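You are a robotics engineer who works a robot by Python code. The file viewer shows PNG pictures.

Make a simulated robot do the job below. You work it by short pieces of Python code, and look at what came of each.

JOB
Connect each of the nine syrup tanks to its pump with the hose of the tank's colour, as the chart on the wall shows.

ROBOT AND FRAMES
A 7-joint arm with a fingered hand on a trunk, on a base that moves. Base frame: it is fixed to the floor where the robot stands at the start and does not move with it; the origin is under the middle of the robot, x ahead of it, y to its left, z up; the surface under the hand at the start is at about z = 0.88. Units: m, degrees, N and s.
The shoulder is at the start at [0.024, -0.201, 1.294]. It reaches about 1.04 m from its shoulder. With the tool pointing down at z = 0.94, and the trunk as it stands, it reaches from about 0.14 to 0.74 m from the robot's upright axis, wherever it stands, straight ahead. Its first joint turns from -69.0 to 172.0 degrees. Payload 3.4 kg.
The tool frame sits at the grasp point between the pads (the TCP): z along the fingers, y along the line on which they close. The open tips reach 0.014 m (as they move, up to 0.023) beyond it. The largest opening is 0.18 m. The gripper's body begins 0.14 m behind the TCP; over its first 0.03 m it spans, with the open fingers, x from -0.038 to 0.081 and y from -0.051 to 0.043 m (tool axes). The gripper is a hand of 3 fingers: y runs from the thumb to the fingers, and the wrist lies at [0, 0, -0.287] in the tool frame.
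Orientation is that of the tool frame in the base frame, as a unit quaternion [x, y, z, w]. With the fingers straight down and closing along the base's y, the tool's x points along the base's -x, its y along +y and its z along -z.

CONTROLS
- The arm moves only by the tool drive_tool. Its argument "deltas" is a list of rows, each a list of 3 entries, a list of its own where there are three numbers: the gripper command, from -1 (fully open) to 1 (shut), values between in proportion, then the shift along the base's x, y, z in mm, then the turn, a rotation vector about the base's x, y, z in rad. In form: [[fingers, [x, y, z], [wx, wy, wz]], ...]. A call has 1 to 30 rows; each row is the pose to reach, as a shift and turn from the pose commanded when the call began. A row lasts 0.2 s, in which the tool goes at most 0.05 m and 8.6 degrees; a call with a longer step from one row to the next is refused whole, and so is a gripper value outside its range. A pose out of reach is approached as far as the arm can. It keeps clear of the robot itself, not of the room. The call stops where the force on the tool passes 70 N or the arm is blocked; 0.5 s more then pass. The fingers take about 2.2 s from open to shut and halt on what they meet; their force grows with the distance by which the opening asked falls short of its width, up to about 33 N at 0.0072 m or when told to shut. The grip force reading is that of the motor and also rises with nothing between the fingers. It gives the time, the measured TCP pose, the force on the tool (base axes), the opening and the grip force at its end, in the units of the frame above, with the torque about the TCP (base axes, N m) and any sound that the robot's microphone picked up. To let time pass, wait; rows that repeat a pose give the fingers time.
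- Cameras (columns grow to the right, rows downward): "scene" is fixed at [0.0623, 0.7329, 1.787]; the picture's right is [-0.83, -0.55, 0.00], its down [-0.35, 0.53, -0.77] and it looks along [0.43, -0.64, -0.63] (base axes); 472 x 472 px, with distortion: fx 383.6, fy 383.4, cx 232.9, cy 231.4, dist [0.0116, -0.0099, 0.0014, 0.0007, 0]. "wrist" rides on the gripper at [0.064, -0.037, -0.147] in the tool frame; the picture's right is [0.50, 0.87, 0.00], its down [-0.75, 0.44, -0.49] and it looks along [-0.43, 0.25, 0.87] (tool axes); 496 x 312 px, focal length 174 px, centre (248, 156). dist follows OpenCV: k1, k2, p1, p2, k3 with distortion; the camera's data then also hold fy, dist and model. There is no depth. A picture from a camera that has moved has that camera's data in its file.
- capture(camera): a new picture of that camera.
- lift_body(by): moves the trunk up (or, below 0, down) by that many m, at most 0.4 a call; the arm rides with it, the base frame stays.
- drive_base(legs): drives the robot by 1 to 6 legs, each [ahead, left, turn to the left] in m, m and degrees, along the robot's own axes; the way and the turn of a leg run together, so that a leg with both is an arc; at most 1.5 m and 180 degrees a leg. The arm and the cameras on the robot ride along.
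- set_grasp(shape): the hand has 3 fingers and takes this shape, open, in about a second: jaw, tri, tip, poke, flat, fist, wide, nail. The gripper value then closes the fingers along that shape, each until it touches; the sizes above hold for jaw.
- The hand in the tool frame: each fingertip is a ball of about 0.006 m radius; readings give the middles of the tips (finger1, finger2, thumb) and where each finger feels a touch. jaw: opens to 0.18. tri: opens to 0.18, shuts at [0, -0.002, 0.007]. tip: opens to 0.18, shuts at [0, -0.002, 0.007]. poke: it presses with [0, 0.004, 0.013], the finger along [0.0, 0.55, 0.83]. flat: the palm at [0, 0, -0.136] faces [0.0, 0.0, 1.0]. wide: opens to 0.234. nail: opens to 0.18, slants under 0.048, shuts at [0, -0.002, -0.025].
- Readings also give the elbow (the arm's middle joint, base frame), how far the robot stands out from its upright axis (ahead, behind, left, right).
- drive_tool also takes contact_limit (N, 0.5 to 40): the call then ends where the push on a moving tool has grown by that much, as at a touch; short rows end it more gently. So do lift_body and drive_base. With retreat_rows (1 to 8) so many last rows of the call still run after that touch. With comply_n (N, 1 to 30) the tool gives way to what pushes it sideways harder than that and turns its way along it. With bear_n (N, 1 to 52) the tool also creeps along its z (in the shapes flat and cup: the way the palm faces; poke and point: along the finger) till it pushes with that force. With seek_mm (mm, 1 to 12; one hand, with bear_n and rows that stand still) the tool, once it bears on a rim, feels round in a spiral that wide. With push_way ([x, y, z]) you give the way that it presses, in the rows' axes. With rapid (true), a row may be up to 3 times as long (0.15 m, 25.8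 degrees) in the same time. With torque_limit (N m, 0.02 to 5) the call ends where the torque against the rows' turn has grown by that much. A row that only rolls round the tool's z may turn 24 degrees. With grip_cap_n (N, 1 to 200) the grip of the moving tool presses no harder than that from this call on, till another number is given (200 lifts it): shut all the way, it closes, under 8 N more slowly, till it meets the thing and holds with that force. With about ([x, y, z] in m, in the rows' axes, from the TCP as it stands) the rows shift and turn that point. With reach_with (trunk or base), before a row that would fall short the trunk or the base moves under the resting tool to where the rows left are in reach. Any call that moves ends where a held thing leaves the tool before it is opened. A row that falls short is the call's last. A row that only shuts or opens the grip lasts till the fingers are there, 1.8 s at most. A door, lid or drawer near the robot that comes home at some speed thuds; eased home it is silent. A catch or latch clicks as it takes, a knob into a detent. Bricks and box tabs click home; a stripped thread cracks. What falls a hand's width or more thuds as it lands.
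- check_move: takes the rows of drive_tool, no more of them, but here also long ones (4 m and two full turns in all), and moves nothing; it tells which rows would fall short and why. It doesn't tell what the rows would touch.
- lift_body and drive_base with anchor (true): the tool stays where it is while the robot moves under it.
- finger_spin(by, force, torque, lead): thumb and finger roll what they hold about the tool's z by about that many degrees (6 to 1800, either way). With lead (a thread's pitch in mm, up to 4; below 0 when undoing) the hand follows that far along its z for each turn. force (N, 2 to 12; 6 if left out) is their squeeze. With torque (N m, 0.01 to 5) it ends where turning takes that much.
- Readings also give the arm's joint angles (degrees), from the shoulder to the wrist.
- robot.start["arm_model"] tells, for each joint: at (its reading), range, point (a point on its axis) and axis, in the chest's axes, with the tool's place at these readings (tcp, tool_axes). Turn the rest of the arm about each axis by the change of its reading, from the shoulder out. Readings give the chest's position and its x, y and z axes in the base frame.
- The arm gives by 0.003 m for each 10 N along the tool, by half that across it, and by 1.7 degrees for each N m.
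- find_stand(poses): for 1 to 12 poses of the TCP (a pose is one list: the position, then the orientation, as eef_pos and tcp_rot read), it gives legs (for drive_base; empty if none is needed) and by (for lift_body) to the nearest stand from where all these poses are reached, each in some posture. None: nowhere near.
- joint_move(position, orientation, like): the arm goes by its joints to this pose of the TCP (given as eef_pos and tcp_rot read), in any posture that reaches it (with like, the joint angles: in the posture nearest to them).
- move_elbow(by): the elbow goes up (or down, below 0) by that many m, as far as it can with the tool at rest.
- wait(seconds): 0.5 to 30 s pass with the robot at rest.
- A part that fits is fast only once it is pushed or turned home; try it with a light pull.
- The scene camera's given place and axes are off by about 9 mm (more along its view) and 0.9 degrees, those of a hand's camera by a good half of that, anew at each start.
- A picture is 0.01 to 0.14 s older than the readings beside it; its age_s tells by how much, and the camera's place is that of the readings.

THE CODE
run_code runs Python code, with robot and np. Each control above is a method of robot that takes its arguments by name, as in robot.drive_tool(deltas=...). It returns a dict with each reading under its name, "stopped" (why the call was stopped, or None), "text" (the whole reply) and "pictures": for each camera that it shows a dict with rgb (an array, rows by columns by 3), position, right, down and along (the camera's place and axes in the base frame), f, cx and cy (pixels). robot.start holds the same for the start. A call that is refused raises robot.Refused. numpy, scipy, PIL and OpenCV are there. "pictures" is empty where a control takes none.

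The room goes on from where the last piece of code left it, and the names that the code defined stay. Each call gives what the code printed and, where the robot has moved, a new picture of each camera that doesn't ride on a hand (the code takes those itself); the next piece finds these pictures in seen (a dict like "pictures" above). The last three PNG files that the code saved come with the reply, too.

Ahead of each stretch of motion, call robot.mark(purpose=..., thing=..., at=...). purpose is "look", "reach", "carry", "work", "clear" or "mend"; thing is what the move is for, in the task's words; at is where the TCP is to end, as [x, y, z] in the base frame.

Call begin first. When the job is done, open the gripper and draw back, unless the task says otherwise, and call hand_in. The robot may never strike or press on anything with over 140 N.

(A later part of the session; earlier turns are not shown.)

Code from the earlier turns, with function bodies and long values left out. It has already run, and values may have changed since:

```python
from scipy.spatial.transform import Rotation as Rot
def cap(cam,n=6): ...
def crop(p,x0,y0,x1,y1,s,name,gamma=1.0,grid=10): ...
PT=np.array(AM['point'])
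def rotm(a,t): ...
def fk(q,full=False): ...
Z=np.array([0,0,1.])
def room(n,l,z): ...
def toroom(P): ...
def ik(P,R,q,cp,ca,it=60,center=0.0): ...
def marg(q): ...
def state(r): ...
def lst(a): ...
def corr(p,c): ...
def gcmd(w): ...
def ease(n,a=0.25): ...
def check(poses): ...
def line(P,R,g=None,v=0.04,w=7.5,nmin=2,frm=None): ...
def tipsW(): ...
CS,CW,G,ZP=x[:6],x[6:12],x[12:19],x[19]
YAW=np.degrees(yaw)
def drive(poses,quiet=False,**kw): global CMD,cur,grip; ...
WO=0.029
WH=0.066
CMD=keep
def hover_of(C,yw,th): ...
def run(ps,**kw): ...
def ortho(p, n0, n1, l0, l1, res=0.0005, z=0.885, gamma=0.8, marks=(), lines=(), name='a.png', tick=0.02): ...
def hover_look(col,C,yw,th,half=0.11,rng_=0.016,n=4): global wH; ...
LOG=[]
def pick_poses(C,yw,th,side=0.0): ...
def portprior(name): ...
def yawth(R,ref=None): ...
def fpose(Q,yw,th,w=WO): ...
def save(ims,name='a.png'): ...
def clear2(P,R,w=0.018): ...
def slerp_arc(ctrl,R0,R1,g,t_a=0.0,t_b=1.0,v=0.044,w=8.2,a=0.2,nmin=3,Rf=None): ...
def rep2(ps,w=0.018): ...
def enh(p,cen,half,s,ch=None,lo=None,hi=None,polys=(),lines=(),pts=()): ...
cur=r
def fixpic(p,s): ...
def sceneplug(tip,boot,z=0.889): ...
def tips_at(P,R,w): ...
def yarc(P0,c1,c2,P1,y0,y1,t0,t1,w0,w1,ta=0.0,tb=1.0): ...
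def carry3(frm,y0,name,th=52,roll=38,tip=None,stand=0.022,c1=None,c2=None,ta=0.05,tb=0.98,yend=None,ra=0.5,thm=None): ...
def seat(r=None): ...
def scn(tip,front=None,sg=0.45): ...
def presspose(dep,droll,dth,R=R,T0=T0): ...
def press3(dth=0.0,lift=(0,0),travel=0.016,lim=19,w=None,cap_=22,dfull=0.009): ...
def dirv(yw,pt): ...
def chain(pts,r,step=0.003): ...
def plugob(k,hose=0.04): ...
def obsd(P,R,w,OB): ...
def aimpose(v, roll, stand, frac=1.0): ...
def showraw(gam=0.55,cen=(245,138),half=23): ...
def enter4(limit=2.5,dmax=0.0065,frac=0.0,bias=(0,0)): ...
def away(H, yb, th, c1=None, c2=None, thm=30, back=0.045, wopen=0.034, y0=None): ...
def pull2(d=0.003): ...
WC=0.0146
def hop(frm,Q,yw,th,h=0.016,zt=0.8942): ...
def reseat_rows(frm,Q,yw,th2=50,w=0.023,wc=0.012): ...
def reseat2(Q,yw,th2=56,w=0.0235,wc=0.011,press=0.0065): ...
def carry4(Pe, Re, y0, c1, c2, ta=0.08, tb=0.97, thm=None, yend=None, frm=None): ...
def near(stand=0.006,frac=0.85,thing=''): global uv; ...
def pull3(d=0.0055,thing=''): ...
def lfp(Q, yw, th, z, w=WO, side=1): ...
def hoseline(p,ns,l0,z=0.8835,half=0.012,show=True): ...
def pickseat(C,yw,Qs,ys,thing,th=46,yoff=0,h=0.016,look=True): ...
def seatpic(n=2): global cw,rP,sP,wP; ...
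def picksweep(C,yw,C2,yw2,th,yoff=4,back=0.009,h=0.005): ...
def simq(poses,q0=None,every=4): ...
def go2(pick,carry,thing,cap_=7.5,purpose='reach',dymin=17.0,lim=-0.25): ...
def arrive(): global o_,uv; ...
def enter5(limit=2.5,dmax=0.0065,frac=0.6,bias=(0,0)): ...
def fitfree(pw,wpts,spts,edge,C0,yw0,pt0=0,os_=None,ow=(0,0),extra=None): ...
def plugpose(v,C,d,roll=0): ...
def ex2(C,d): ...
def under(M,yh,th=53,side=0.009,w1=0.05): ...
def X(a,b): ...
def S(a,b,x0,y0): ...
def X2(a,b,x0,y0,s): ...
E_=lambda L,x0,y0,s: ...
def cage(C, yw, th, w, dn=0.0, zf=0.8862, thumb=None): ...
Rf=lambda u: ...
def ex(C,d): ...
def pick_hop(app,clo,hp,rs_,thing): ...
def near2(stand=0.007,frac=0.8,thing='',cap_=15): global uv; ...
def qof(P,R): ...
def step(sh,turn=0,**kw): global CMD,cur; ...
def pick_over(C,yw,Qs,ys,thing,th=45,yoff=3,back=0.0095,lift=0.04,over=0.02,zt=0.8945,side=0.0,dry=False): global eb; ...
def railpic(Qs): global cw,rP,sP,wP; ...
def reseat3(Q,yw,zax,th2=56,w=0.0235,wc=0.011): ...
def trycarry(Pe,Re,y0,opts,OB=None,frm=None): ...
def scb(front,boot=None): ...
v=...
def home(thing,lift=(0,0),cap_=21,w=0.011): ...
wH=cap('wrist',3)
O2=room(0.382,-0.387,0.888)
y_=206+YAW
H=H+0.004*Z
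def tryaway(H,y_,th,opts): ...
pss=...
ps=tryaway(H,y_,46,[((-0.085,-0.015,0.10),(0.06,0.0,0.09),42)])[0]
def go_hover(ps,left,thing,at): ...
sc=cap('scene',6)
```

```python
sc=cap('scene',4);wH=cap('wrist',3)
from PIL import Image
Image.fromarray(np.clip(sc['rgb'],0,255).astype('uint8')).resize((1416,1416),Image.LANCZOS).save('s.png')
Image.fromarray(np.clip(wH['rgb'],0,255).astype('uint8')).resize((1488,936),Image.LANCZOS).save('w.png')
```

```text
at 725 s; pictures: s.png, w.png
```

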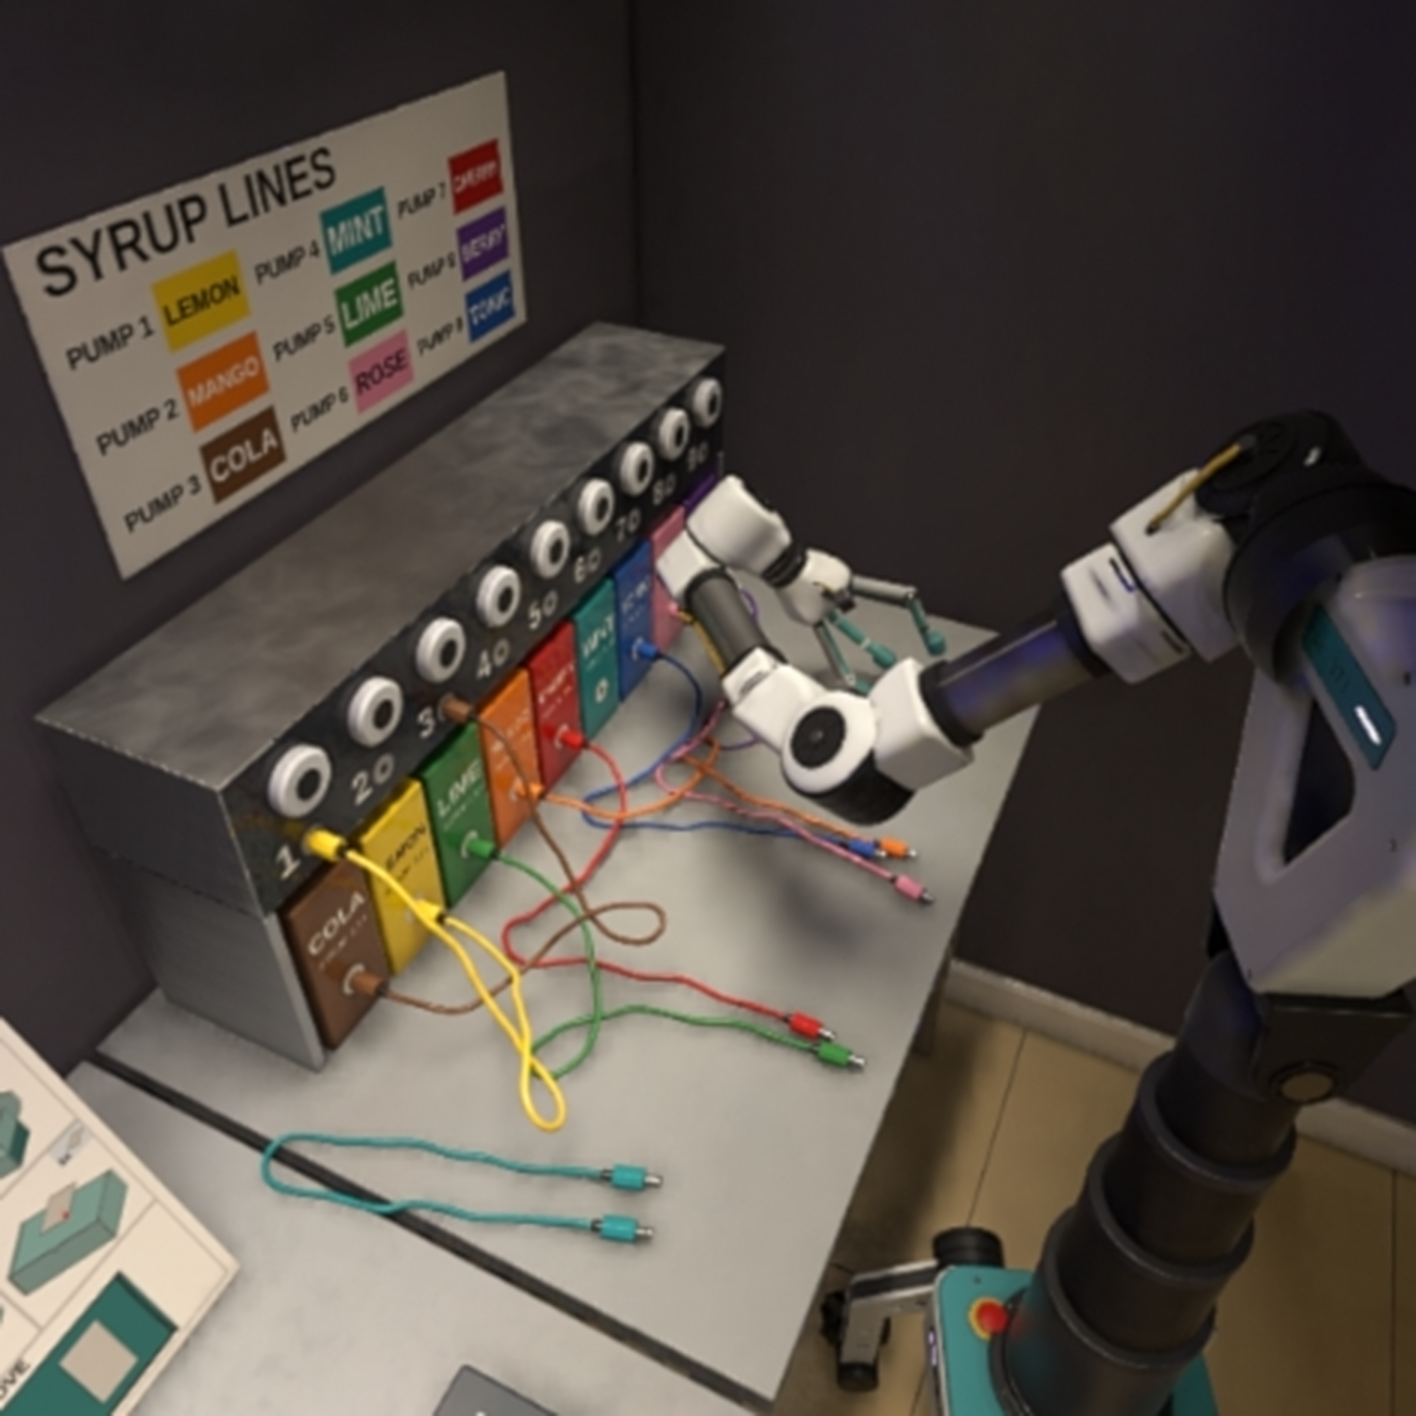

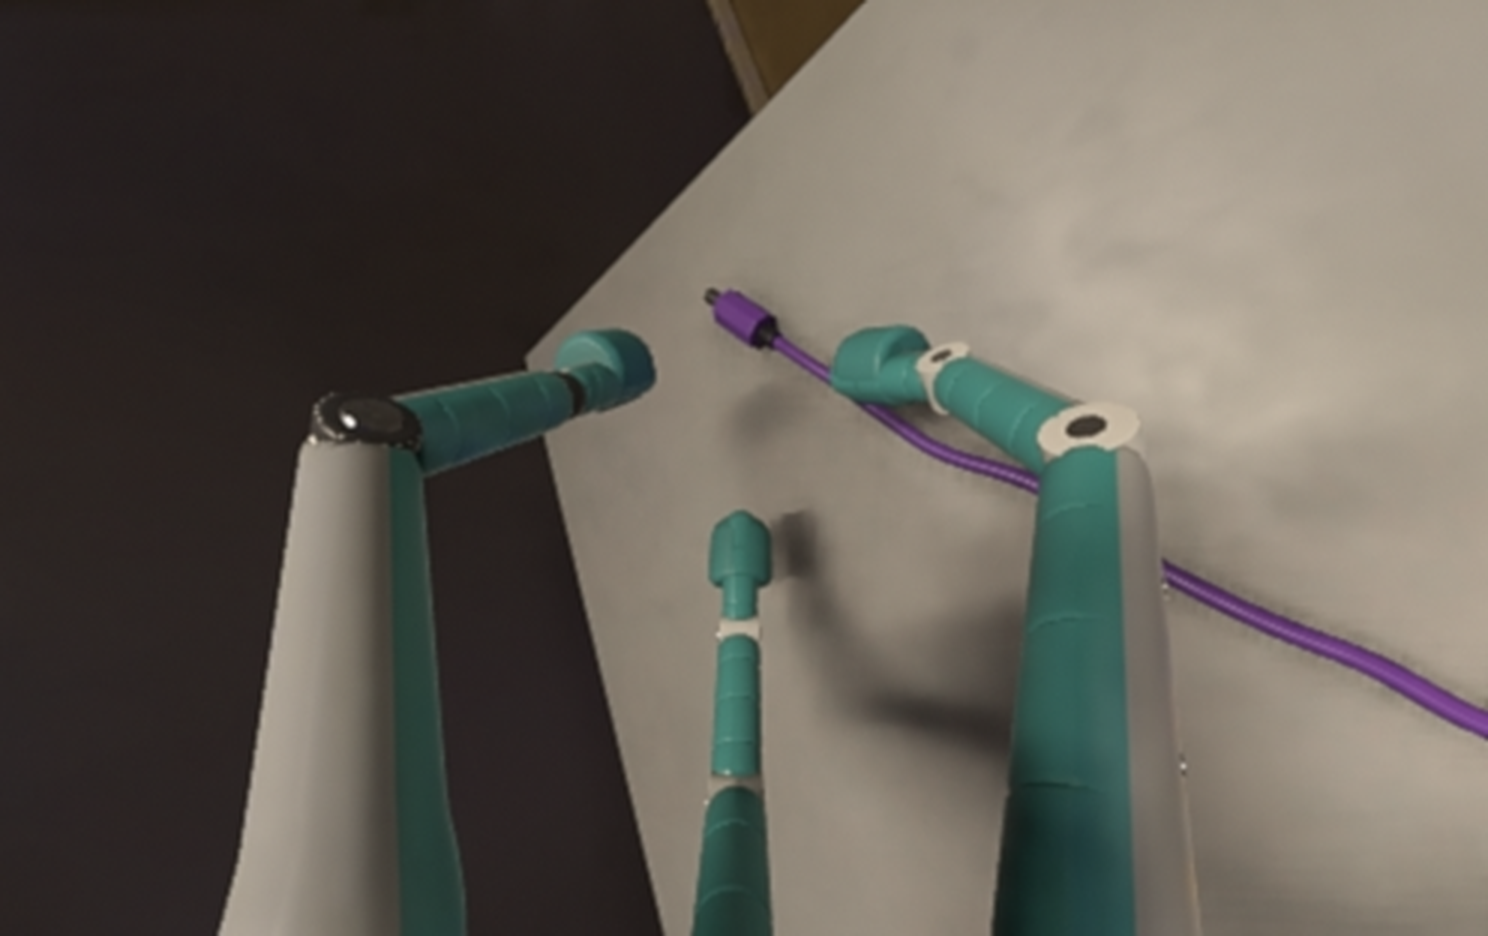

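```python
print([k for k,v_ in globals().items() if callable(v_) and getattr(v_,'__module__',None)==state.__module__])
am=robot.start['arm_model'];print(am)
for tag,r in LOG[-30:]:
    print(tag,r['joint angles'],toroom(np.array(r['elbow'])).round(2),toroom(np.array(r['eef_pos'])).round(2),np.round(yawth(state(r)['R']),0))
```

```text
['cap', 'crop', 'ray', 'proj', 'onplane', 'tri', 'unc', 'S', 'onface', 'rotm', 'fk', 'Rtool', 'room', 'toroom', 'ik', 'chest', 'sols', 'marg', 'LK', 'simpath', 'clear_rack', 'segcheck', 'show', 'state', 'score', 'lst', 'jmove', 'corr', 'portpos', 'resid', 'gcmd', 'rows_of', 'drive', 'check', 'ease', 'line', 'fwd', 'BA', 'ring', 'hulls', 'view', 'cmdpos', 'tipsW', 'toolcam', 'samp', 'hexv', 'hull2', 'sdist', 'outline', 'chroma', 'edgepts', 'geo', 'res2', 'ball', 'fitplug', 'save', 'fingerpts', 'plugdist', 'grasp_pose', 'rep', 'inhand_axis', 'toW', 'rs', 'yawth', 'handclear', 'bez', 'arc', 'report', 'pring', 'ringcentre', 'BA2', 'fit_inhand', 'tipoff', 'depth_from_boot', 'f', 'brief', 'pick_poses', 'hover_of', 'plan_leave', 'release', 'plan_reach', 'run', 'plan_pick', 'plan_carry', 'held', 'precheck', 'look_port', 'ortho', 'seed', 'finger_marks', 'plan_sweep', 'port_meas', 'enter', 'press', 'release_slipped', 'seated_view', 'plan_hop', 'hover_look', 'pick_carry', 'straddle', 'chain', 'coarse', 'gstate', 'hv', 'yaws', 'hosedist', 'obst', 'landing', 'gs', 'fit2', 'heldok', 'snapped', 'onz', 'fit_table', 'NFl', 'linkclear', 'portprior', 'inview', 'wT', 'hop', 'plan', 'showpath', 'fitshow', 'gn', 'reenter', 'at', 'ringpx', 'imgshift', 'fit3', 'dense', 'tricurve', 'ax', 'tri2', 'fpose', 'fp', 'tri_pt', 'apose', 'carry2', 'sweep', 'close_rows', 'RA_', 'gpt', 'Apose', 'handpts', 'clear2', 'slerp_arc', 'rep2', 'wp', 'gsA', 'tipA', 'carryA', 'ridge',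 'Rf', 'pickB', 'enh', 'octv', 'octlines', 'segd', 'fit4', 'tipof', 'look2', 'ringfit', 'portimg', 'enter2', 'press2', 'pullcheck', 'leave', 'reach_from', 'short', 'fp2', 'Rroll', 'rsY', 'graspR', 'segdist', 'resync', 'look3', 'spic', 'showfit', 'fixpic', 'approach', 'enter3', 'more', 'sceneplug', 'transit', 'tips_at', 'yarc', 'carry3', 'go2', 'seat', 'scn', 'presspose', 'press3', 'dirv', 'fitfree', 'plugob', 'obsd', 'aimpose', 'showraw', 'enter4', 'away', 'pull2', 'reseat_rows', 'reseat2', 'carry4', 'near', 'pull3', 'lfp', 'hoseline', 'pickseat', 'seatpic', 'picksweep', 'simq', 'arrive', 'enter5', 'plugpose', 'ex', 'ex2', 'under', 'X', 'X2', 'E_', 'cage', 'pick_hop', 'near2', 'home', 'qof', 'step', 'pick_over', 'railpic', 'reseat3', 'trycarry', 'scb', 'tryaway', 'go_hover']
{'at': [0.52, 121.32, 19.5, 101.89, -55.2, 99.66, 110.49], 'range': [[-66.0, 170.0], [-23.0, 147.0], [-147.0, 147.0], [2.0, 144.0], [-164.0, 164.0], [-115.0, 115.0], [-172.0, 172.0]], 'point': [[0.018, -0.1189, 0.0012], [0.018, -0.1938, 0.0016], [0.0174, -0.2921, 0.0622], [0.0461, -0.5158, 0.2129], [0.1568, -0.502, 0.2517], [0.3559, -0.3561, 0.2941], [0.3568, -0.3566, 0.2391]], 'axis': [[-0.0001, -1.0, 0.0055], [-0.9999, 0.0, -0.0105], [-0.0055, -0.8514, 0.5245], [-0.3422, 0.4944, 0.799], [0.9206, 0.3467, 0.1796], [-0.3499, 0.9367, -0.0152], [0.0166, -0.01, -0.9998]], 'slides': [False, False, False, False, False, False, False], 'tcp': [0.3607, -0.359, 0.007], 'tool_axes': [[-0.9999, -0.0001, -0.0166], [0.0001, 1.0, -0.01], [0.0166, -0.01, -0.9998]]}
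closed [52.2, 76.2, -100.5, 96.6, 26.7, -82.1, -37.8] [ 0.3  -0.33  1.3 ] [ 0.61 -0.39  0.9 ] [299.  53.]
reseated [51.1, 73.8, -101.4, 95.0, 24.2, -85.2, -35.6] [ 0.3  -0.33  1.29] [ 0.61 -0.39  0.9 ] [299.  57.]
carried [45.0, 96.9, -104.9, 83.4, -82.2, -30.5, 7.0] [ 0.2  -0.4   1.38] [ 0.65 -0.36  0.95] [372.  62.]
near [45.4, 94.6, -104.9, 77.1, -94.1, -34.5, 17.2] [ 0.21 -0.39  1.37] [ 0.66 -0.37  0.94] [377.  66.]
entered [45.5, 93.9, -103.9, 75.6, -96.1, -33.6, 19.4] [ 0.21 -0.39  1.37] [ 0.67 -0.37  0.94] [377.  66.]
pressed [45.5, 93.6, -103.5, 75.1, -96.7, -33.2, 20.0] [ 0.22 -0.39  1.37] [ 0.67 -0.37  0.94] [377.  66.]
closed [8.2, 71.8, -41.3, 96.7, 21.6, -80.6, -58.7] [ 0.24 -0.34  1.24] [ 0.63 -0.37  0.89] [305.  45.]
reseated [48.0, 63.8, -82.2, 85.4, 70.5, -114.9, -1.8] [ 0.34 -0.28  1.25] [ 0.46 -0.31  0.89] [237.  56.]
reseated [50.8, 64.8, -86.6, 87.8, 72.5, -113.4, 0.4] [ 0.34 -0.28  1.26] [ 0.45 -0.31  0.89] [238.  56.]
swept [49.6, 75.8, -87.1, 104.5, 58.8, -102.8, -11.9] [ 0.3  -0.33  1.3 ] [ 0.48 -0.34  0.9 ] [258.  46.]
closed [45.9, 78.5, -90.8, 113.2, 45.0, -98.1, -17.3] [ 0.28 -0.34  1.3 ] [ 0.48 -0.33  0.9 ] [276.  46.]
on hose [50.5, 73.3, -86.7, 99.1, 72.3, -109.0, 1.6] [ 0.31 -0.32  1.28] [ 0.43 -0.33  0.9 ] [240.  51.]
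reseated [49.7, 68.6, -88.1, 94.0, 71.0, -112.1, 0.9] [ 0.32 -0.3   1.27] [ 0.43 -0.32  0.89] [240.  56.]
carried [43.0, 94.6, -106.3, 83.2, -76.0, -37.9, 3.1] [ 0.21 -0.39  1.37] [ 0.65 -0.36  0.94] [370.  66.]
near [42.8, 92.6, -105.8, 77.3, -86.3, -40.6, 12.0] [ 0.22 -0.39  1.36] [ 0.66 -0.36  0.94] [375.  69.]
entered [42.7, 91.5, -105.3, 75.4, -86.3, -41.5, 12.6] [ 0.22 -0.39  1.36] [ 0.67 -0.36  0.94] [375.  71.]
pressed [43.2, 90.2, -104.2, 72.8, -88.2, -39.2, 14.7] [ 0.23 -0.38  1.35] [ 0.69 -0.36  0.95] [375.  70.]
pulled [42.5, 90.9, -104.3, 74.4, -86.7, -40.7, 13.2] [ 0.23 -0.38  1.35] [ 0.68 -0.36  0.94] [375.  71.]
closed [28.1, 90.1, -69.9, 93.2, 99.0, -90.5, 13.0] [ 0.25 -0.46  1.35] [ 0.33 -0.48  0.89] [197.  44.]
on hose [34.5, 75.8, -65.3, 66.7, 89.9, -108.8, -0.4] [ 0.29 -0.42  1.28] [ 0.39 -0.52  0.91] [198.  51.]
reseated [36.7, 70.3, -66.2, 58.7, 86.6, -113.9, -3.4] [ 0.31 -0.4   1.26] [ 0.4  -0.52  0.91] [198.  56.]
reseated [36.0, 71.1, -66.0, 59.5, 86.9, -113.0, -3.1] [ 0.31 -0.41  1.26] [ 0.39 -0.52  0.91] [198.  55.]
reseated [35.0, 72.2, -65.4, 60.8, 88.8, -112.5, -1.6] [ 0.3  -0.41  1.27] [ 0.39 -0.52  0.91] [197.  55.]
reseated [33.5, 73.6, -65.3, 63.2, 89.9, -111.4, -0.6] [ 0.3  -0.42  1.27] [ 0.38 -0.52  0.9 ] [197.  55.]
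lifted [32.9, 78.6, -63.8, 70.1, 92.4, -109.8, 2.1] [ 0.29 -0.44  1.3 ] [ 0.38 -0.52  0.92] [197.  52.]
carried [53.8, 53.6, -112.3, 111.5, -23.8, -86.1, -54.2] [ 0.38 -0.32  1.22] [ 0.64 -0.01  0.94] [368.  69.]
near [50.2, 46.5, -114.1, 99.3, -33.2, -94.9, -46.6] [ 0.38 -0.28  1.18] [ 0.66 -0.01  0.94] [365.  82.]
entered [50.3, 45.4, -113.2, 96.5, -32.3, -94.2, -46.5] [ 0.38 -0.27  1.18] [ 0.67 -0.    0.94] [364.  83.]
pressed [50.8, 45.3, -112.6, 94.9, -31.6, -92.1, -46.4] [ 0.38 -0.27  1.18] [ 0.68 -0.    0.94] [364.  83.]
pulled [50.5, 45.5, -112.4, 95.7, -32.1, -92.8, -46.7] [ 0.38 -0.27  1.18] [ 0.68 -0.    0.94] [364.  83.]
at 725 s; pictures: none, as the robot has not moved
```

```python
s=state(cur);cp,ca=s['cp'],s['ca']
def selfm(q,P,R,sgn,n=120):
    q=np.array(q,float);out=[];prev=None;Pc=ca.T@(P-cp);Rc=ca.T@R
    for i in range(n):
        for k in range(4):
            p,Rr,pts,axs=fk(q,True);e=np.r_[Pc-p,0.3*Rot.from_matrix(Rc@Rr.T).as_rotvec()];J=np.vstack([np.cross(axs,p-pts).T,0.3*axs.T]);q=q+np.degrees(np.linalg.pinv(J)@e)
        nv=np.linalg.svd(J)[2][-1];nv=nv*(sgn*np.sign(nv[2]) if prev is None else np.sign(nv@prev));prev=nv
        out.append((q.copy(),toroom(cp+ca@pts[3]),marg(q)));q=q+6*nv
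    return out
for sg in(1,-1):
    print(sg)
    for q,e,m in selfm(s['q'],s['P'],s['R'],sg,70)[::4]: print(q.round(0),e.round(2),round(m))
print('shoulder',toroom(cp+ca@PT[1]).round(3))
save([enh(sc,(245,262),42,14)])
```

```text
1
[  60.    2.   91.  112.  -56. -103.  -86.] [ 0.41 -0.04  1.18] 12
[ 73.   5. 101. 111. -66. -90. -94.] [ 0.45 -0.04  1.26] 25
[ 87.  10. 110. 110. -74. -77. -99.] [ 0.47 -0.07  1.34] 33
[ 100.   16.  118.  110.  -83.  -62. -103.] [ 0.47 -0.11  1.42] 29
[ 112.   24.  125.  110.  -92.  -47. -103.] [ 0.45 -0.16  1.49] 22
[ 124.   31.  130.  110. -103.  -32. -100.] [ 0.42 -0.22  1.54] 17
[ 134.   37.  133.  111. -118.  -21.  -91.] [ 0.39 -0.27  1.56] 14
[ 141.   41.  136.  113. -134.  -13.  -78.] [ 0.37 -0.29  1.57] 11
[ 145.   43.  137.  116. -151.   -8.  -62.] [ 0.35 -0.31  1.58] 10
[ 147.   44.  138.  119. -167.   -5.  -46.] [ 0.34 -0.32  1.58] -3
[ 148.   45.  138.  122. -184.   -2.  -30.] [ 0.34 -0.32  1.58] -20
[ 149.   45.  137.  125. -201.    1.  -13.] [ 0.34 -0.32  1.59] -37
[ 148.   44.  136.  128. -218.    4.    3.] [ 0.34 -0.32  1.59] -54
[ 145.   42.  134.  130. -234.   10.   19.] [ 0.35 -0.3   1.59] -70
[ 137.   37.  132.  131. -247.   19.   34.] [ 0.38 -0.27  1.58] -83
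[ 124.   29.  130.  131. -252.   34.   44.] [ 0.42 -0.2   1.54] -88
[ 111.   20.  126.  131. -251.   50.   50.] [ 0.46 -0.14  1.48] -87
[  97.   13.  121.  131. -249.   66.   56.] [ 0.47 -0.08  1.4 ] -85
-1
[  60.    2.   91.  112.  -56. -103.  -86.] [ 0.41 -0.04  1.18] 12
[  47.    2.   82.  113.  -45. -114.  -77.] [ 0.37 -0.05  1.12] 1
[  36.    2.   73.  115.  -33. -122.  -66.] [ 0.32 -0.07  1.07] -7
[  25.    4.   66.  118.  -19. -128.  -53.] [ 0.27 -0.1   1.04] -13
[  15.    7.   59.  120.   -5. -131.  -38.] [ 0.22 -0.14  1.02] -16
[   5.   11.   54.  123.   10. -131.  -24.] [ 0.17 -0.19  1.01] -16
[  -6.   16.   51.  126.   25. -128.  -10.] [ 0.12 -0.24  1.01] -13
[ -17.   22.   48.  128.   38. -121.    3.] [ 0.07 -0.3   1.04] -6
[ -29.   30.   46.  129.   49. -111.   14.] [ 0.04 -0.36  1.09] 4
[-43.  39.  47. 130.  58. -99.  23.] [ 0.01 -0.42  1.16] 14
[-59.  47.  49. 131.  63. -85.  29.] [ 0.01 -0.46  1.23] 7
[-76.  54.  55. 131.  67. -73.  35.] [ 0.03 -0.49  1.31] -10
[-94.  59.  64. 131.  70. -61.  39.] [ 0.05 -0.5   1.38] -28
[-112.   62.   75.  131.   71.  -51.   42.] [ 0.08 -0.5   1.43] -46
[-131.   63.   86.  131.   72.  -42.   46.] [ 0.11 -0.49  1.47] -65
[-149.   62.   97.  131.   71.  -33.   50.] [ 0.15 -0.47  1.51] -83
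[-167.   60.  107.  131.   69.  -23.   56.] [ 0.19 -0.45  1.54] -101
[-182.   56.  113.  131.   60.  -13.   68.] [ 0.23 -0.42  1.57] -116
shoulder [ 0.088 -0.113  1.377]
at 725 s; pictures: a.png
```

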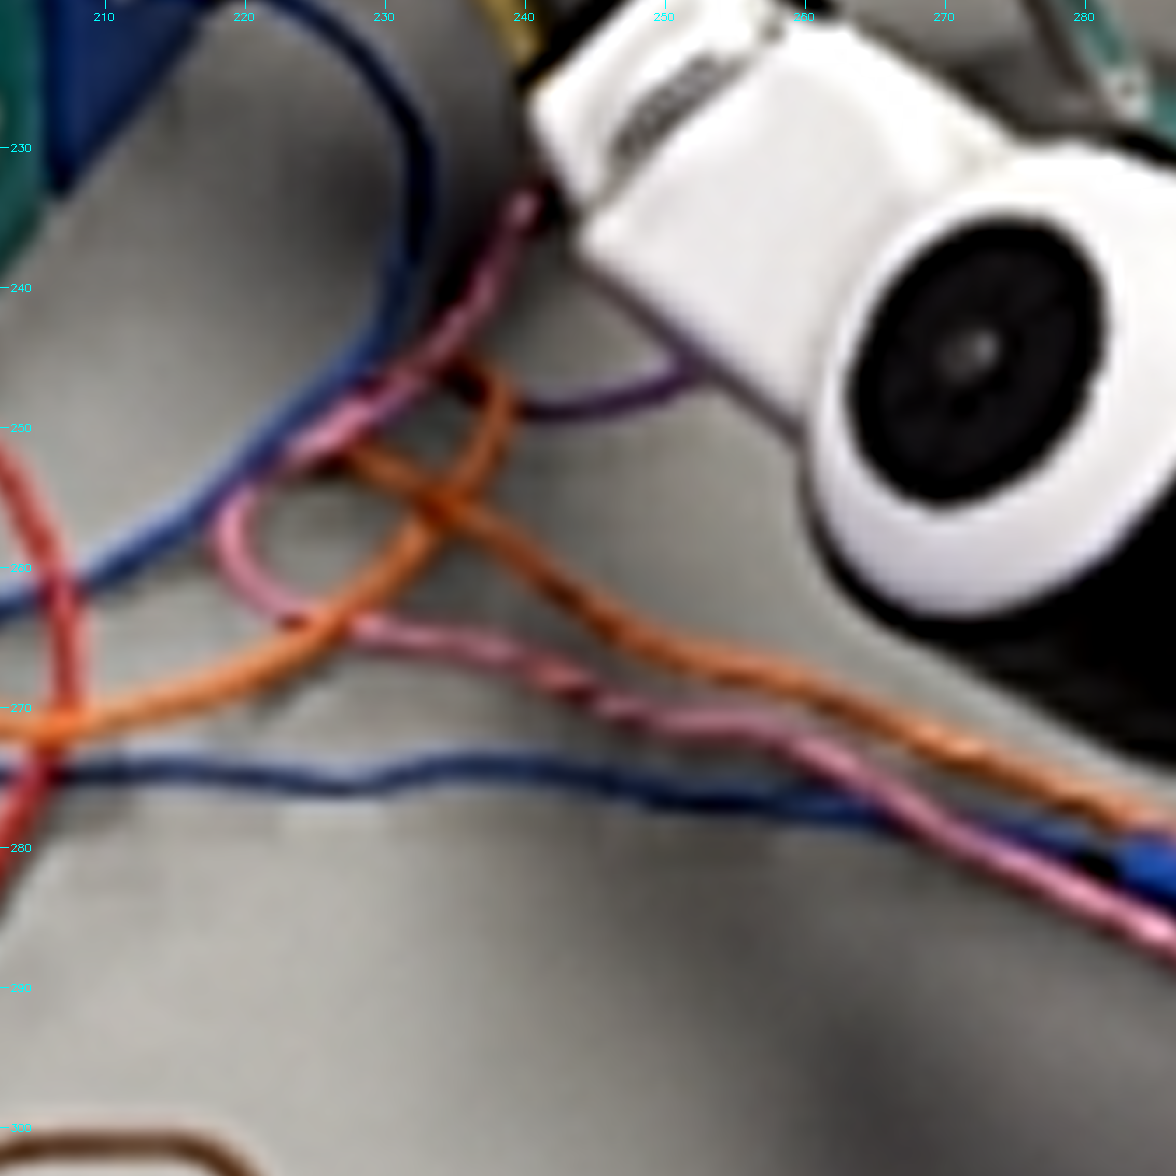

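```python
_AM=robot.start['arm_model'];_PT=np.array(_AM['point']);_AX=np.array(_AM['axis']);_AX/=np.linalg.norm(_AX,axis=1)[:,None];_Q0=np.array(_AM['at']);_T0=np.array(_AM['tcp']);_R0=np.array(_AM['tool_axes']).T
def fk(q,full=False):
    R=np.eye(3);t=np.zeros(3);pts=[];axs=[]
    for i in range(7):
        pts.append(R@_PT[i]+t);axs.append(R@_AX[i])
        Ri=rotm(_AX[i],np.radians(q[i]-_Q0[i]));t=t+R@(_PT[i]-Ri@_PT[i]);R=R@Ri
    if full: return R@_T0+t,R@_R0,np.array(pts),np.array(axs)
    return R@_T0+t,R@_R0
RNG=np.array(_AM['range'])
p,Rr=fk(s['q']);print(cp+ca@p-s['P'],np.degrees(Rot.from_matrix(ca@Rr@s['R'].T).magnitude()))
for sg in(1,-1):
    print(sg)
    for q,e,m in selfm(s['q'],s['P'],s['R'],sg,70)[::4]: print(q.round(0),e.round(2),round(m))
```

```text
[-0.0039  0.0039  0.0036] 0.36164587063208686
1
[  46.   -3.   74.   77.  -89. -103.  -78.] [ 0.36 -0.02  1.12] 12
[  56.   -5.   88.   77. -102.  -93.  -77.] [0.39 0.01 1.16] 18
[  66.   -5.  102.   78. -115.  -82.  -73.] [0.41 0.02 1.21] 18
[  76.   -3.  115.   80. -128.  -73.  -68.] [0.44 0.01 1.27] 20
[  85.    1.  128.   82. -142.  -65.  -61.] [ 0.45 -0.01  1.32] 19
[  92.    6.  139.   84. -157.  -59.  -51.] [ 0.47 -0.03  1.37] 7
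[  99.   13.  149.   87. -173.  -55.  -40.] [ 0.47 -0.07  1.41] -9
[ 105.   20.  157.   91. -189.  -54.  -28.] [ 0.47 -0.12  1.44] -25
[ 111.   28.  164.   94. -206.  -55.  -16.] [ 0.46 -0.17  1.47] -42
[ 115.   38.  171.   96. -221.  -60.   -5.] [ 0.44 -0.23  1.48] -57
[ 118.   49.  180.   98. -235.  -69.    4.] [ 0.41 -0.3   1.47] -71
[ 118.   61.  191.   99. -247.  -80.   11.] [ 0.38 -0.36  1.44] -83
[ 112.   71.  206.  100. -256.  -90.   14.] [ 0.35 -0.4   1.4 ] -92
[  99.   77.  224.  100. -261.  -97.   16.] [ 0.33 -0.42  1.37] -97
[  85.   79.  242.  100. -264. -101.   16.] [ 0.32 -0.42  1.35] -100
[  69.   80.  260.  100. -266. -104.   16.] [ 0.31 -0.43  1.34] -113
[  54.   80.  277.  100. -269. -107.   16.] [ 0.3  -0.43  1.32] -130
[  38.   79.  295.  100. -271. -110.   16.] [ 0.29 -0.43  1.31] -148
-1
[  46.   -3.   74.   77.  -89. -103.  -78.] [ 0.36 -0.02  1.12] 12
[  37.    0.   60.   78.  -76. -114.  -76.] [ 0.33 -0.05  1.08] 1
[  29.    6.   47.   79.  -62. -124.  -72.] [ 0.3  -0.1   1.05] -9
[  22.   12.   36.   80.  -47. -133.  -65.] [ 0.28 -0.14  1.04] -18
[  17.   18.   27.   83.  -30. -140.  -56.] [ 0.26 -0.19  1.04] -25
[  12.   24.   19.   86.  -13. -145.  -44.] [ 0.24 -0.23  1.04] -30
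[   9.   30.   13.   90.    5. -147.  -32.] [ 0.23 -0.27  1.06] -32
[   6.   36.    9.   93.   22. -148.  -18.] [ 0.23 -0.31  1.07] -33
[   3.   43.    4.   96.   40. -146.   -6.] [ 0.23 -0.34  1.1 ] -31
[   1.   53.   -3.   98.   57. -140.    5.] [ 0.23 -0.38  1.14] -25
[   2.   63.  -13.  100.   71. -130.   12.] [ 0.25 -0.42  1.2 ] -15
[   9.   72.  -28.  100.   81. -121.   15.] [ 0.27 -0.43  1.25] -6
[  22.   77.  -46.  100.   86. -115.   16.] [ 0.28 -0.43  1.29] 0
[  37.   79.  -64.  100.   89. -111.   16.] [ 0.29 -0.43  1.31] 4
[  53.   80.  -82.  100.   91. -107.   16.] [ 0.3  -0.43  1.32] 8
[  68.   80.  -99.  100.   93. -105.   16.] [ 0.31 -0.43  1.34] 10
[  84.   79. -117.  100.   96. -101.   16.] [ 0.31 -0.42  1.35] 14
[  99.   77. -135.  100.   99.  -97.   16.] [ 0.33 -0.42  1.37] 12
at 725 s; pictures: none, as the robot has not moved
```

```python
def jsim(qa,qb,n=13,show=True):
    A=fk(qa)[0];B=fk(qb)[0];rows=[]
    for t in np.linspace(0,1,n):
        p,R,pts,_=fk(qa+(qb-qa)*t,True);u=np.clip((p-A)@(B-A)/((B-A)@(B-A)),0,1);dev=np.linalg.norm(p-A-u*(B-A))
        Pw,Rw=cp+ca@p,ca@R;rows.append(np.r_[dev,toroom(Pw),toroom(cp+ca@pts[5]),toroom(cp+ca@pts[3]),clear2(Pw,Rw,0.064)[:3]])
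    rows=np.array(rows)
    if show: print(rows.round(2))
    return rows
Co=room(0.333,-0.146,0.888)
for th in(46,35):
    H,RH=hover_of(Co,185,th)
    qs=ik(H,RH,[40,75,-80,100,85,-105,0],cp,ca)[0]
    for q,e,m in selfm(qs,H,RH,1,24)[::4]+selfm(qs,H,RH,-1,12)[::4]:
        r_=jsim(s['q'],q,show=False);print(th,q.round(0),e.round(2),round(m),'dev %.2f wrist n %.2f'%(r_[:,0].max(),r_[:,4].max()),r_[:,-3:].min(0).round(2))
```

```text
46 [ 47.  72. -70. 110. 111. -97.  60.] [ 0.32 -0.4   1.28] 18 dev 0.55 wrist n 0.65 [-0.15 -0.03  0.03]
46 [  32.   70.  -52.  110.  108. -103.   62.] [ 0.31 -0.4   1.26] 12 dev 0.48 wrist n 0.65 [-0.13 -0.02  0.03]
46 [  19.   65.  -34.  111.  104. -110.   64.] [ 0.29 -0.4   1.22] 5 dev 0.40 wrist n 0.64 [-0.08 -0.02  0.03]
46 [  10.   56.  -18.  111.   98. -121.   66.] [ 0.27 -0.38  1.16] -6 dev 0.31 wrist n 0.62 [-0.02 -0.01  0.03]
46 [   6.   44.   -5.  111.   91. -134.   68.] [ 0.24 -0.34  1.1 ] -19 dev 0.24 wrist n 0.60 [0.03 0.03 0.03]
46 [   6.   31.    5.  111.   81. -148.   66.] [ 0.22 -0.28  1.05] -33 dev 0.18 wrist n 0.59 [0.06 0.04 0.01]
46 [ 47.  72. -70. 110. 111. -97.  60.] [ 0.32 -0.4   1.28] 18 dev 0.55 wrist n 0.65 [-0.15 -0.03  0.03]
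46 [ 62.  73. -87. 110. 114. -93.  59.] [ 0.34 -0.4   1.31] 22 dev 0.62 wrist n 0.65 [-0.14 -0.01  0.03]
46 [  77.   72. -105.  110.  117.  -88.   57.] [ 0.35 -0.39  1.33] 27 dev 0.69 wrist n 0.65 [-0.12 -0.01  0.03]
35 [ 46.  78. -69. 122. 103. -89.  65.] [ 0.3  -0.43  1.31] 22 dev 0.59 wrist n 0.61 [-0.12 -0.01  0.04]
35 [ 30.  76. -52. 122. 101. -93.  66.] [ 0.29 -0.43  1.29] 22 dev 0.52 wrist n 0.61 [-0.12 -0.01  0.04]
35 [ 16.  72. -34. 122.  98. -99.  67.] [ 0.28 -0.43  1.26] 16 dev 0.44 wrist n 0.60 [-0.1  -0.01  0.04]
35 [   5.   64.  -18.  122.   94. -109.   68.] [ 0.25 -0.42  1.2 ] 6 dev 0.35 wrist n 0.59 [-0.04 -0.01  0.04]
35 [  -0.   52.   -6.  122.   87. -122.   68.] [ 0.23 -0.38  1.14] -7 dev 0.26 wrist n 0.58 [0.01 0.03 0.03]
35 [  -0.   38.    3.  122.   79. -137.   66.] [ 0.2  -0.32  1.07] -22 dev 0.20 wrist n 0.58 [0.07 0.05 0.02]
35 [ 46.  78. -69. 122. 103. -89.  65.] [ 0.3  -0.43  1.31] 22 dev 0.59 wrist n 0.61 [-0.12 -0.01  0.04]
35 [ 62.  79. -87. 122. 105. -86.  64.] [ 0.31 -0.42  1.33] 22 dev 0.66 wrist n 0.61 [-0.09 -0.01  0.04]
35 [  78.   78. -105.  122.  106.  -82.   64.] [ 0.32 -0.42  1.35] 22 dev 0.72 wrist n 0.61 [-0.09 -0.01  0.04]
at 725 s; pictures: none, as the robot has not moved
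```

```python
H,RH=hover_of(Co,183,45)
tr=line(H,RH,gcmd(WH))
Pp,Rp_=pick_poses(room(0.335,-0.18,0.888),193,45)
pk=line(Pp,Rp_,gcmd(WO),frm=dict(P=H,R=RH))
P1,R1=fpose(room(0.385,-0.363,0.884),220,56,WC)
ov=line(P1,R1,gcmd(WO),frm=dict(P=Pp,R=Rp_))
print(check(tr+pk+ov))
o=simq(tr+pk+ov,every=3)
for q,e in (o[len(tr)-1],o[len(tr+pk)-1],o[-1]): print(toroom(cp+ca@fk(q,True)[2][3]).round(2))
```

```text
every row is in reach
fingertips at the last pose, as now bent (base frame): [[0.42, -0.27, 0.873], [0.464, -0.322, 0.873], [0.416, -0.317, 0.921]]
0 [  51.   -5.   80.   78.  -95. -100.  -76.] 0.0
3 [  64.  -14.   96.   83. -105.  -98.  -60.] 0.0
6 [  77.  -19.  113.   89. -109.  -95.  -43.] 0.0
9 [  76.  -19.  119.   88. -113.  -85.  -47.] 0.0
12 [  69.  -14.  113.   80. -118.  -85.  -53.] 0.0
15 [  59.   -9.  103.   71. -119.  -83.  -64.] 0.0
16 [  57.   -8.  101.   70. -117.  -84.  -65.] 0.0
[0.39 0.11 1.29]
[0.39 0.11 1.27]
[0.38 0.03 1.16]
at 725 s; pictures: scene
```

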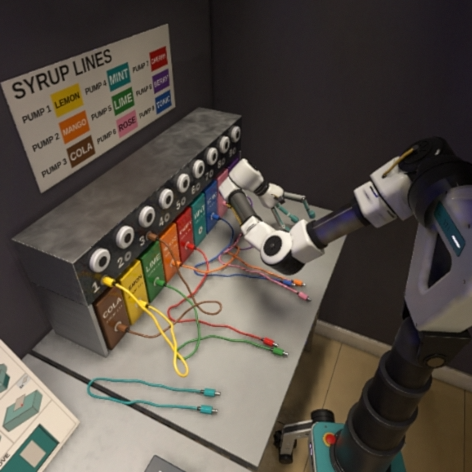

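```python
from scipy.optimize import minimize
H,RH=hover_of(Co,183,42);H=H+0.02*Z
qs=ik(H,RH,[25,70,-45,115,105,-103,63],cp,ca)[0];print(qs.round(0),marg(qs))
man=[q for q,e,m in selfm(qs,H,RH,1,14)+selfm(qs,H,RH,-1,5) if m>6]
def cost(qv,qe):
    a=jsim(s['q'],qv,7,False);b=jsim(qv,qe,7,False);r=np.vstack([a,b])
    return 30*max(0,r[:,0].max()-0.13)+30*max(0,0.05-r[:,10:12].min())+30*max(0,0.045-r[1:-1,12].min())+0.2*max(0,6-marg(qv))+np.linalg.norm(np.diff(r[:,1:4],axis=0),axis=1).sum()
best=[]
for qe in sorted(man,key=lambda q:q[0])[:5:2]:
    so=minimize(cost,[15,30,10,105,10,-105,-10],args=(qe,),method='Powell',options=dict(maxfev=900,xtol=0.05,ftol=0.002));best.append((so.fun,so.x,qe));print(so.fun,so.x.round(0),qe.round(0))
f_,qv,qe=min(best,key=lambda b:b[0]);jsim(s['q'],qv,7);jsim(qv,qe,7)
```

```text
[  26.   73.  -43.  116.  107. -101.   66.] 13.59751387945633
1.2843591818517321 [   6.   31.   17.  104.    8. -109.    7.] [  16.   69.  -30.  116.  105. -107.   67.]
1.486707370043575 [   6.   33.   14.  103.   14. -109.   14.] [  23.   72.  -38.  116.  106. -103.   66.]
1.1806457907080465 [  -3.   50.   16.  105.   21. -109.   27.] [  26.   73.  -43.  116.  107. -101.   66.]
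[[ 0.    0.4  -0.37  0.95  0.58 -0.28  1.15  0.35 -0.01  1.12  0.07  0.05  0.04]
 [ 0.07  0.41 -0.46  0.95  0.55 -0.35  1.18  0.34 -0.08  1.09  0.1   0.08  0.04]
 [ 0.12  0.45 -0.53  0.99  0.53 -0.39  1.22  0.32 -0.15  1.07  0.12  0.1   0.07]
 [ 0.13  0.5  -0.57  1.03  0.52 -0.41  1.26  0.29 -0.22  1.06  0.13  0.11  0.12]
 [ 0.11  0.56 -0.57  1.06  0.53 -0.4   1.29  0.26 -0.28  1.08  0.09  0.09  0.15]
 [ 0.07  0.59 -0.53  1.05  0.54 -0.37  1.29  0.23 -0.34  1.1   0.06  0.07  0.15]
 [ 0.    0.59 -0.47  1.01  0.55 -0.33  1.26  0.21 -0.39  1.14  0.06  0.06  0.11]]
[[ 0.    0.59 -0.47  1.01  0.55 -0.33  1.26  0.21 -0.39  1.14  0.06  0.06  0.11]
 [ 0.07  0.61 -0.38  0.99  0.57 -0.29  1.26  0.24 -0.39  1.16  0.05  0.05  0.09]
 [ 0.11  0.6  -0.3   0.97  0.58 -0.25  1.25  0.26 -0.4   1.18  0.06  0.05  0.07]
 [ 0.12  0.56 -0.23  0.95  0.59 -0.21  1.24  0.27 -0.4   1.2   0.06  0.05  0.05]
 [ 0.1   0.5  -0.19  0.94  0.58 -0.19  1.22  0.28 -0.41  1.22  0.07  0.05  0.04]
 [ 0.06  0.43 -0.16  0.94  0.57 -0.17  1.2   0.29 -0.41  1.24  0.08  0.06  0.04]
 [ 0.    0.35 -0.15  0.96  0.54 -0.17  1.17  0.29 -0.42  1.27  0.1   0.08  0.05]]
at 725 s; pictures: none, as the robot has not moved
```

```python
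port=portprior(2);print(v)
frm=dict(P=P1+0.003*Z,R=R1,g=gcmd(0.011))
for roll in(-40,40):
    Pe,Re=aimpose(v,roll,0.018);print('roll',roll,np.round(yawth(Re,370)),clear2(Pe,Re).round(3))
    for c1,c2,ta,tb,thm in [((0.04,0.02,0.13),(-0.08,-0.10,0.07),0.03,0.95,38),((0.04,0.02,0.13),(-0.08,-0.10,0.07),0.03,0.95,22)]:
        cy=carry4(Pe,Re,220,room(*c1),room(*c2),ta=ta,tb=tb,thm=thm,frm=frm)
        al=[tr[len(tr)//2],tr[-1],pk[-1],ov[len(ov)//2],ov[-1]]+cy[::-1][::2][::-1]
        print(len(cy),check(al).split('\nfingertips')[0][:300])
        simq(cy,q0=o[-1][0],every=5)
```

```text
[-0.0004 -0.0043  0.0151 83.8806 -6.0119 -7.1553]
roll -40 [361.  89.] [0.045 0.037 0.174 0.772]
36 every row is in reach
0 [  56.   -9.   99.   71. -116.  -85.  -66.] 0.0
5 [  58.  -19.   91.   87. -108.  -79.  -83.] 0.0
10 [  35.  -23.   47.  107.  -81.  -99. -111.] 0.0151
15 [  26.  -22.   18.  113.  -74. -112. -123.] 0.0
20 [  23.  -21.   -4.  110.  -72. -113. -138.] 0.0
25 [  19.  -13.  -26.  106.  -66. -105. -150.] 0.0
30 [  17.    9.  -46.  102.  -64.  -86. -146.] 0.0
35 [  21.   12.  -52.   96.  -63.  -83. -139.] 0.0
35 [  21.   12.  -52.   96.  -63.  -83. -139.] 0.0
42 would fall short: row 15, 16, 17, 18, 19, 20 (row 15: joint 2, 6 at its end (1 is at the shoulder); short by 0.048 m and 8.0 degrees; another posture of the arm reaches the last pose; with reach_with the robot looks for a place from which the rows are in reach)
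0 [  56.   -9.   99.   71. -116.  -85.  -66.] 0.0
5 [  58.  -16.   93.   85. -108.  -80.  -81.] 0.0
10 [  66.  -23.   88.  108.  -93.  -74. -115.] 0.0458
15 [  39.  -23.   42.  116.  -70. -110. -130.] 0.0051
20 [  36.  -23.   23.  115.  -69. -115. -138.] 0.0387
25 [  30.  -23.    1.  110.  -66. -115. -150.] 0.0268
30 [  23.  -14.  -25.  107.  -59. -110. -156.] 0.0
35 [  19.    9.  -47.  104.  -60.  -89. -147.] 0.0
40 [  22.   13.  -53.   96.  -63.  -84. -139.] 0.0
41 [  22.   13.  -53.   96.  -62.  -84. -139.] 0.0
roll 40 [361.  81.] [0.045 0.036 0.185 0.736]
31 every row is in reach
0 [  56.   -9.   99.   71. -116.  -85.  -66.] 0.0
5 [  58.  -22.   90.   92. -107.  -76.  -89.] 0.0
10 [  29.  -22.   34.  110.  -77. -107. -115.] 0.0
15 [  24.  -22.    6.  112.  -73. -114. -125.] 0.0
20 [  20.  -18.  -18.  111.  -66. -108. -112.] 0.0
25 [ 12.  -1. -35. 111. -58. -82. -90.] 0.0
30 [ 13.   6. -39. 105. -58. -70. -76.] 0.0
30 [ 13.   6. -39. 105. -58. -70. -76.] 0.0
37 would fall short: row 14, 15, 16, 17, 18, 19 (row 14: joint 2, 6 at its end (1 is at the shoulder); short by 0.032 m and 6.0 degrees; another posture of the arm reaches the last pose; with reach_with the robot looks for a place from which the rows are in reach)
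0 [  56.   -9.   99.   71. -116.  -85.  -66.] 0.0
5 [  60.  -18.   93.   89. -106.  -77.  -86.] 0.0
10 [  65.  -23.   83.  111.  -90.  -77. -122.] 0.0795
15 [  37.  -23.   33.  116.  -69. -115. -133.] 0.0078
20 [  34.  -23.   12.  113.  -67. -115. -131.] 0.0486
25 [  25.  -20.  -14.  111.  -58. -112. -116.] 0.0
30 [ 14.  -3. -34. 112. -54. -85. -93.] 0.0
35 [ 13.   6. -39. 106. -58. -70. -76.] 0.0
36 [ 13.   7. -39. 105. -58. -70. -75.] 0.0
at 725 s; pictures: scene
```

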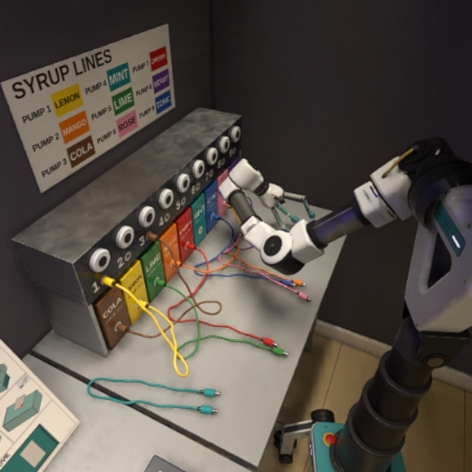

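```python
H,RH=hover_of(Co,184,45)
tr=slerp_arc([CMD['P'],CMD['P']*0.7+H*0.3+0.012*Z,CMD['P']*0.3+H*0.7+0.012*Z,H],CMD['R'],RH,gcmd(WH),v=0.04,w=7,a=0.25)
rep2(tr,0.066)
robot.mark(purpose='reach',thing='free orange plug',at=lst(H))
r=run(tr);print(r['joint angles'],toroom(np.array(r['elbow'])).round(2))
a=hover_look('o',Co,181,45,half=0.09)
```

```text
rows 9 clear face/head/table/wall [0.062 0.043 0.034 0.242] | every row is in reach
t=727.2 room [ 0.3546 -0.148   0.9398] err [ 1.  -0.3  0.1] F [ 0.4  0.4 -0.4] w 0.0639 gf 0.1 q [  76  -22  111   91 -107  -96  -43] elb [0.38 0.12 1.28]  
[75.8, -21.6, 111.1, 90.9, -107.2, -96.0, -42.9] [0.38 0.12 1.28]
(array([ 0.3487, -0.09  ,  0.8881]), np.float64(192.18338488623885), 43) [ 0.331  -0.142   0.8881]
at 727 s; pictures: scene, a.png
```

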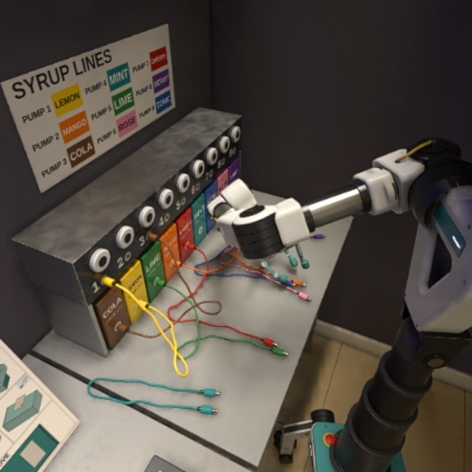

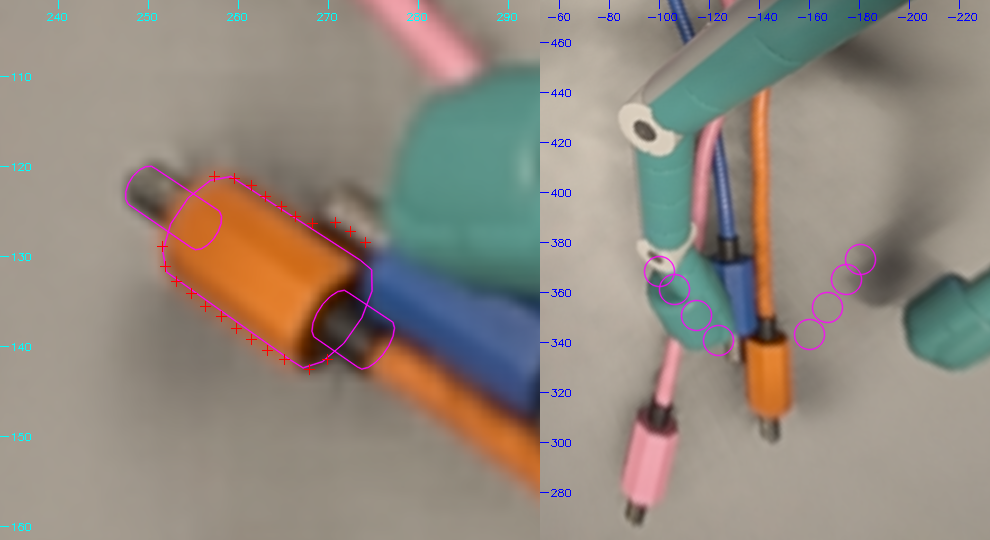

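```python
eb=0.6*(state(cur)['P']-CMD['P']);eb[2]=0
w=0.036;Q0=room(0.3255,-0.1225,0)-eb
A0=lfp(Q0,192,45,0.8925,w,side=-1);print(toroom(tips_at(A0[0],A0[1],w)).round(4))
A0b=lfp(Q0,192,45,0.8925,w,side=1);print(toroom(tips_at(A0b[0],A0b[1],w)).round(4))
```

```text
[[ 0.3225 -0.08    0.8925]
 [ 0.3249 -0.1223  0.8925]
 [ 0.2977 -0.1026  0.9185]]
[[ 0.3249 -0.1223  0.8925]
 [ 0.3273 -0.1647  0.8925]
 [ 0.3001 -0.145   0.9185]]
at 727 s; pictures: none, as the robot has not moved
```

```python
A0=lfp(Q0,192,45,0.8925,w,side=1)
H0=CMD['P'].copy();B=A0[0]
dn=slerp_arc([H0,H0+(B-H0)*np.array([0.6,0.6,0.25]),B+0.015*Z,B],CMD['R'],A0[1],lambda t:gcmd(WH+(w-WH)*min(1,t*1.6)),0,0.7,v=0.014,w=5,a=0.25,nmin=6)
sw=[lfp(room(0.3255+0.0105*t**1.5,-0.1225-0.057*t,0)-eb,192+15*t,45,0.8925,w,side=1) for t in ease(6)]
print(len(dn),check(dn+sw).split('\nfingertips')[0])
robot.mark(purpose='reach',thing='free orange plug, swept clear of the blue plug',at=lst(sw[-1][0]))
r=drive(dn+sw);print(r.get('touch'),toroom(tipsW()).round(4))
a=hover_look('o',room(0.338,-0.194,0.888),208,45,half=0.09)
```

```text
6 every row is in reach
t=730.6 room [ 0.3371 -0.2023  0.9058] err [-1.4 -1.7 -0.3] F [-0.1  0.  -0.8] w 0.0351 gf 0.0 q [  78  -24  121   93 -119  -75  -55] elb [0.37 0.14 1.29]  
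None [[ 0.3335 -0.1815  0.8927]
 [ 0.3465 -0.221   0.8925]
 [ 0.3171 -0.2092  0.9172]]
(array([ 0.3702, -0.1373,  0.8881]), np.float64(214.96085198494578), 42) [ 0.345  -0.192   0.8881]
at 731 s; pictures: scene, a.png
```

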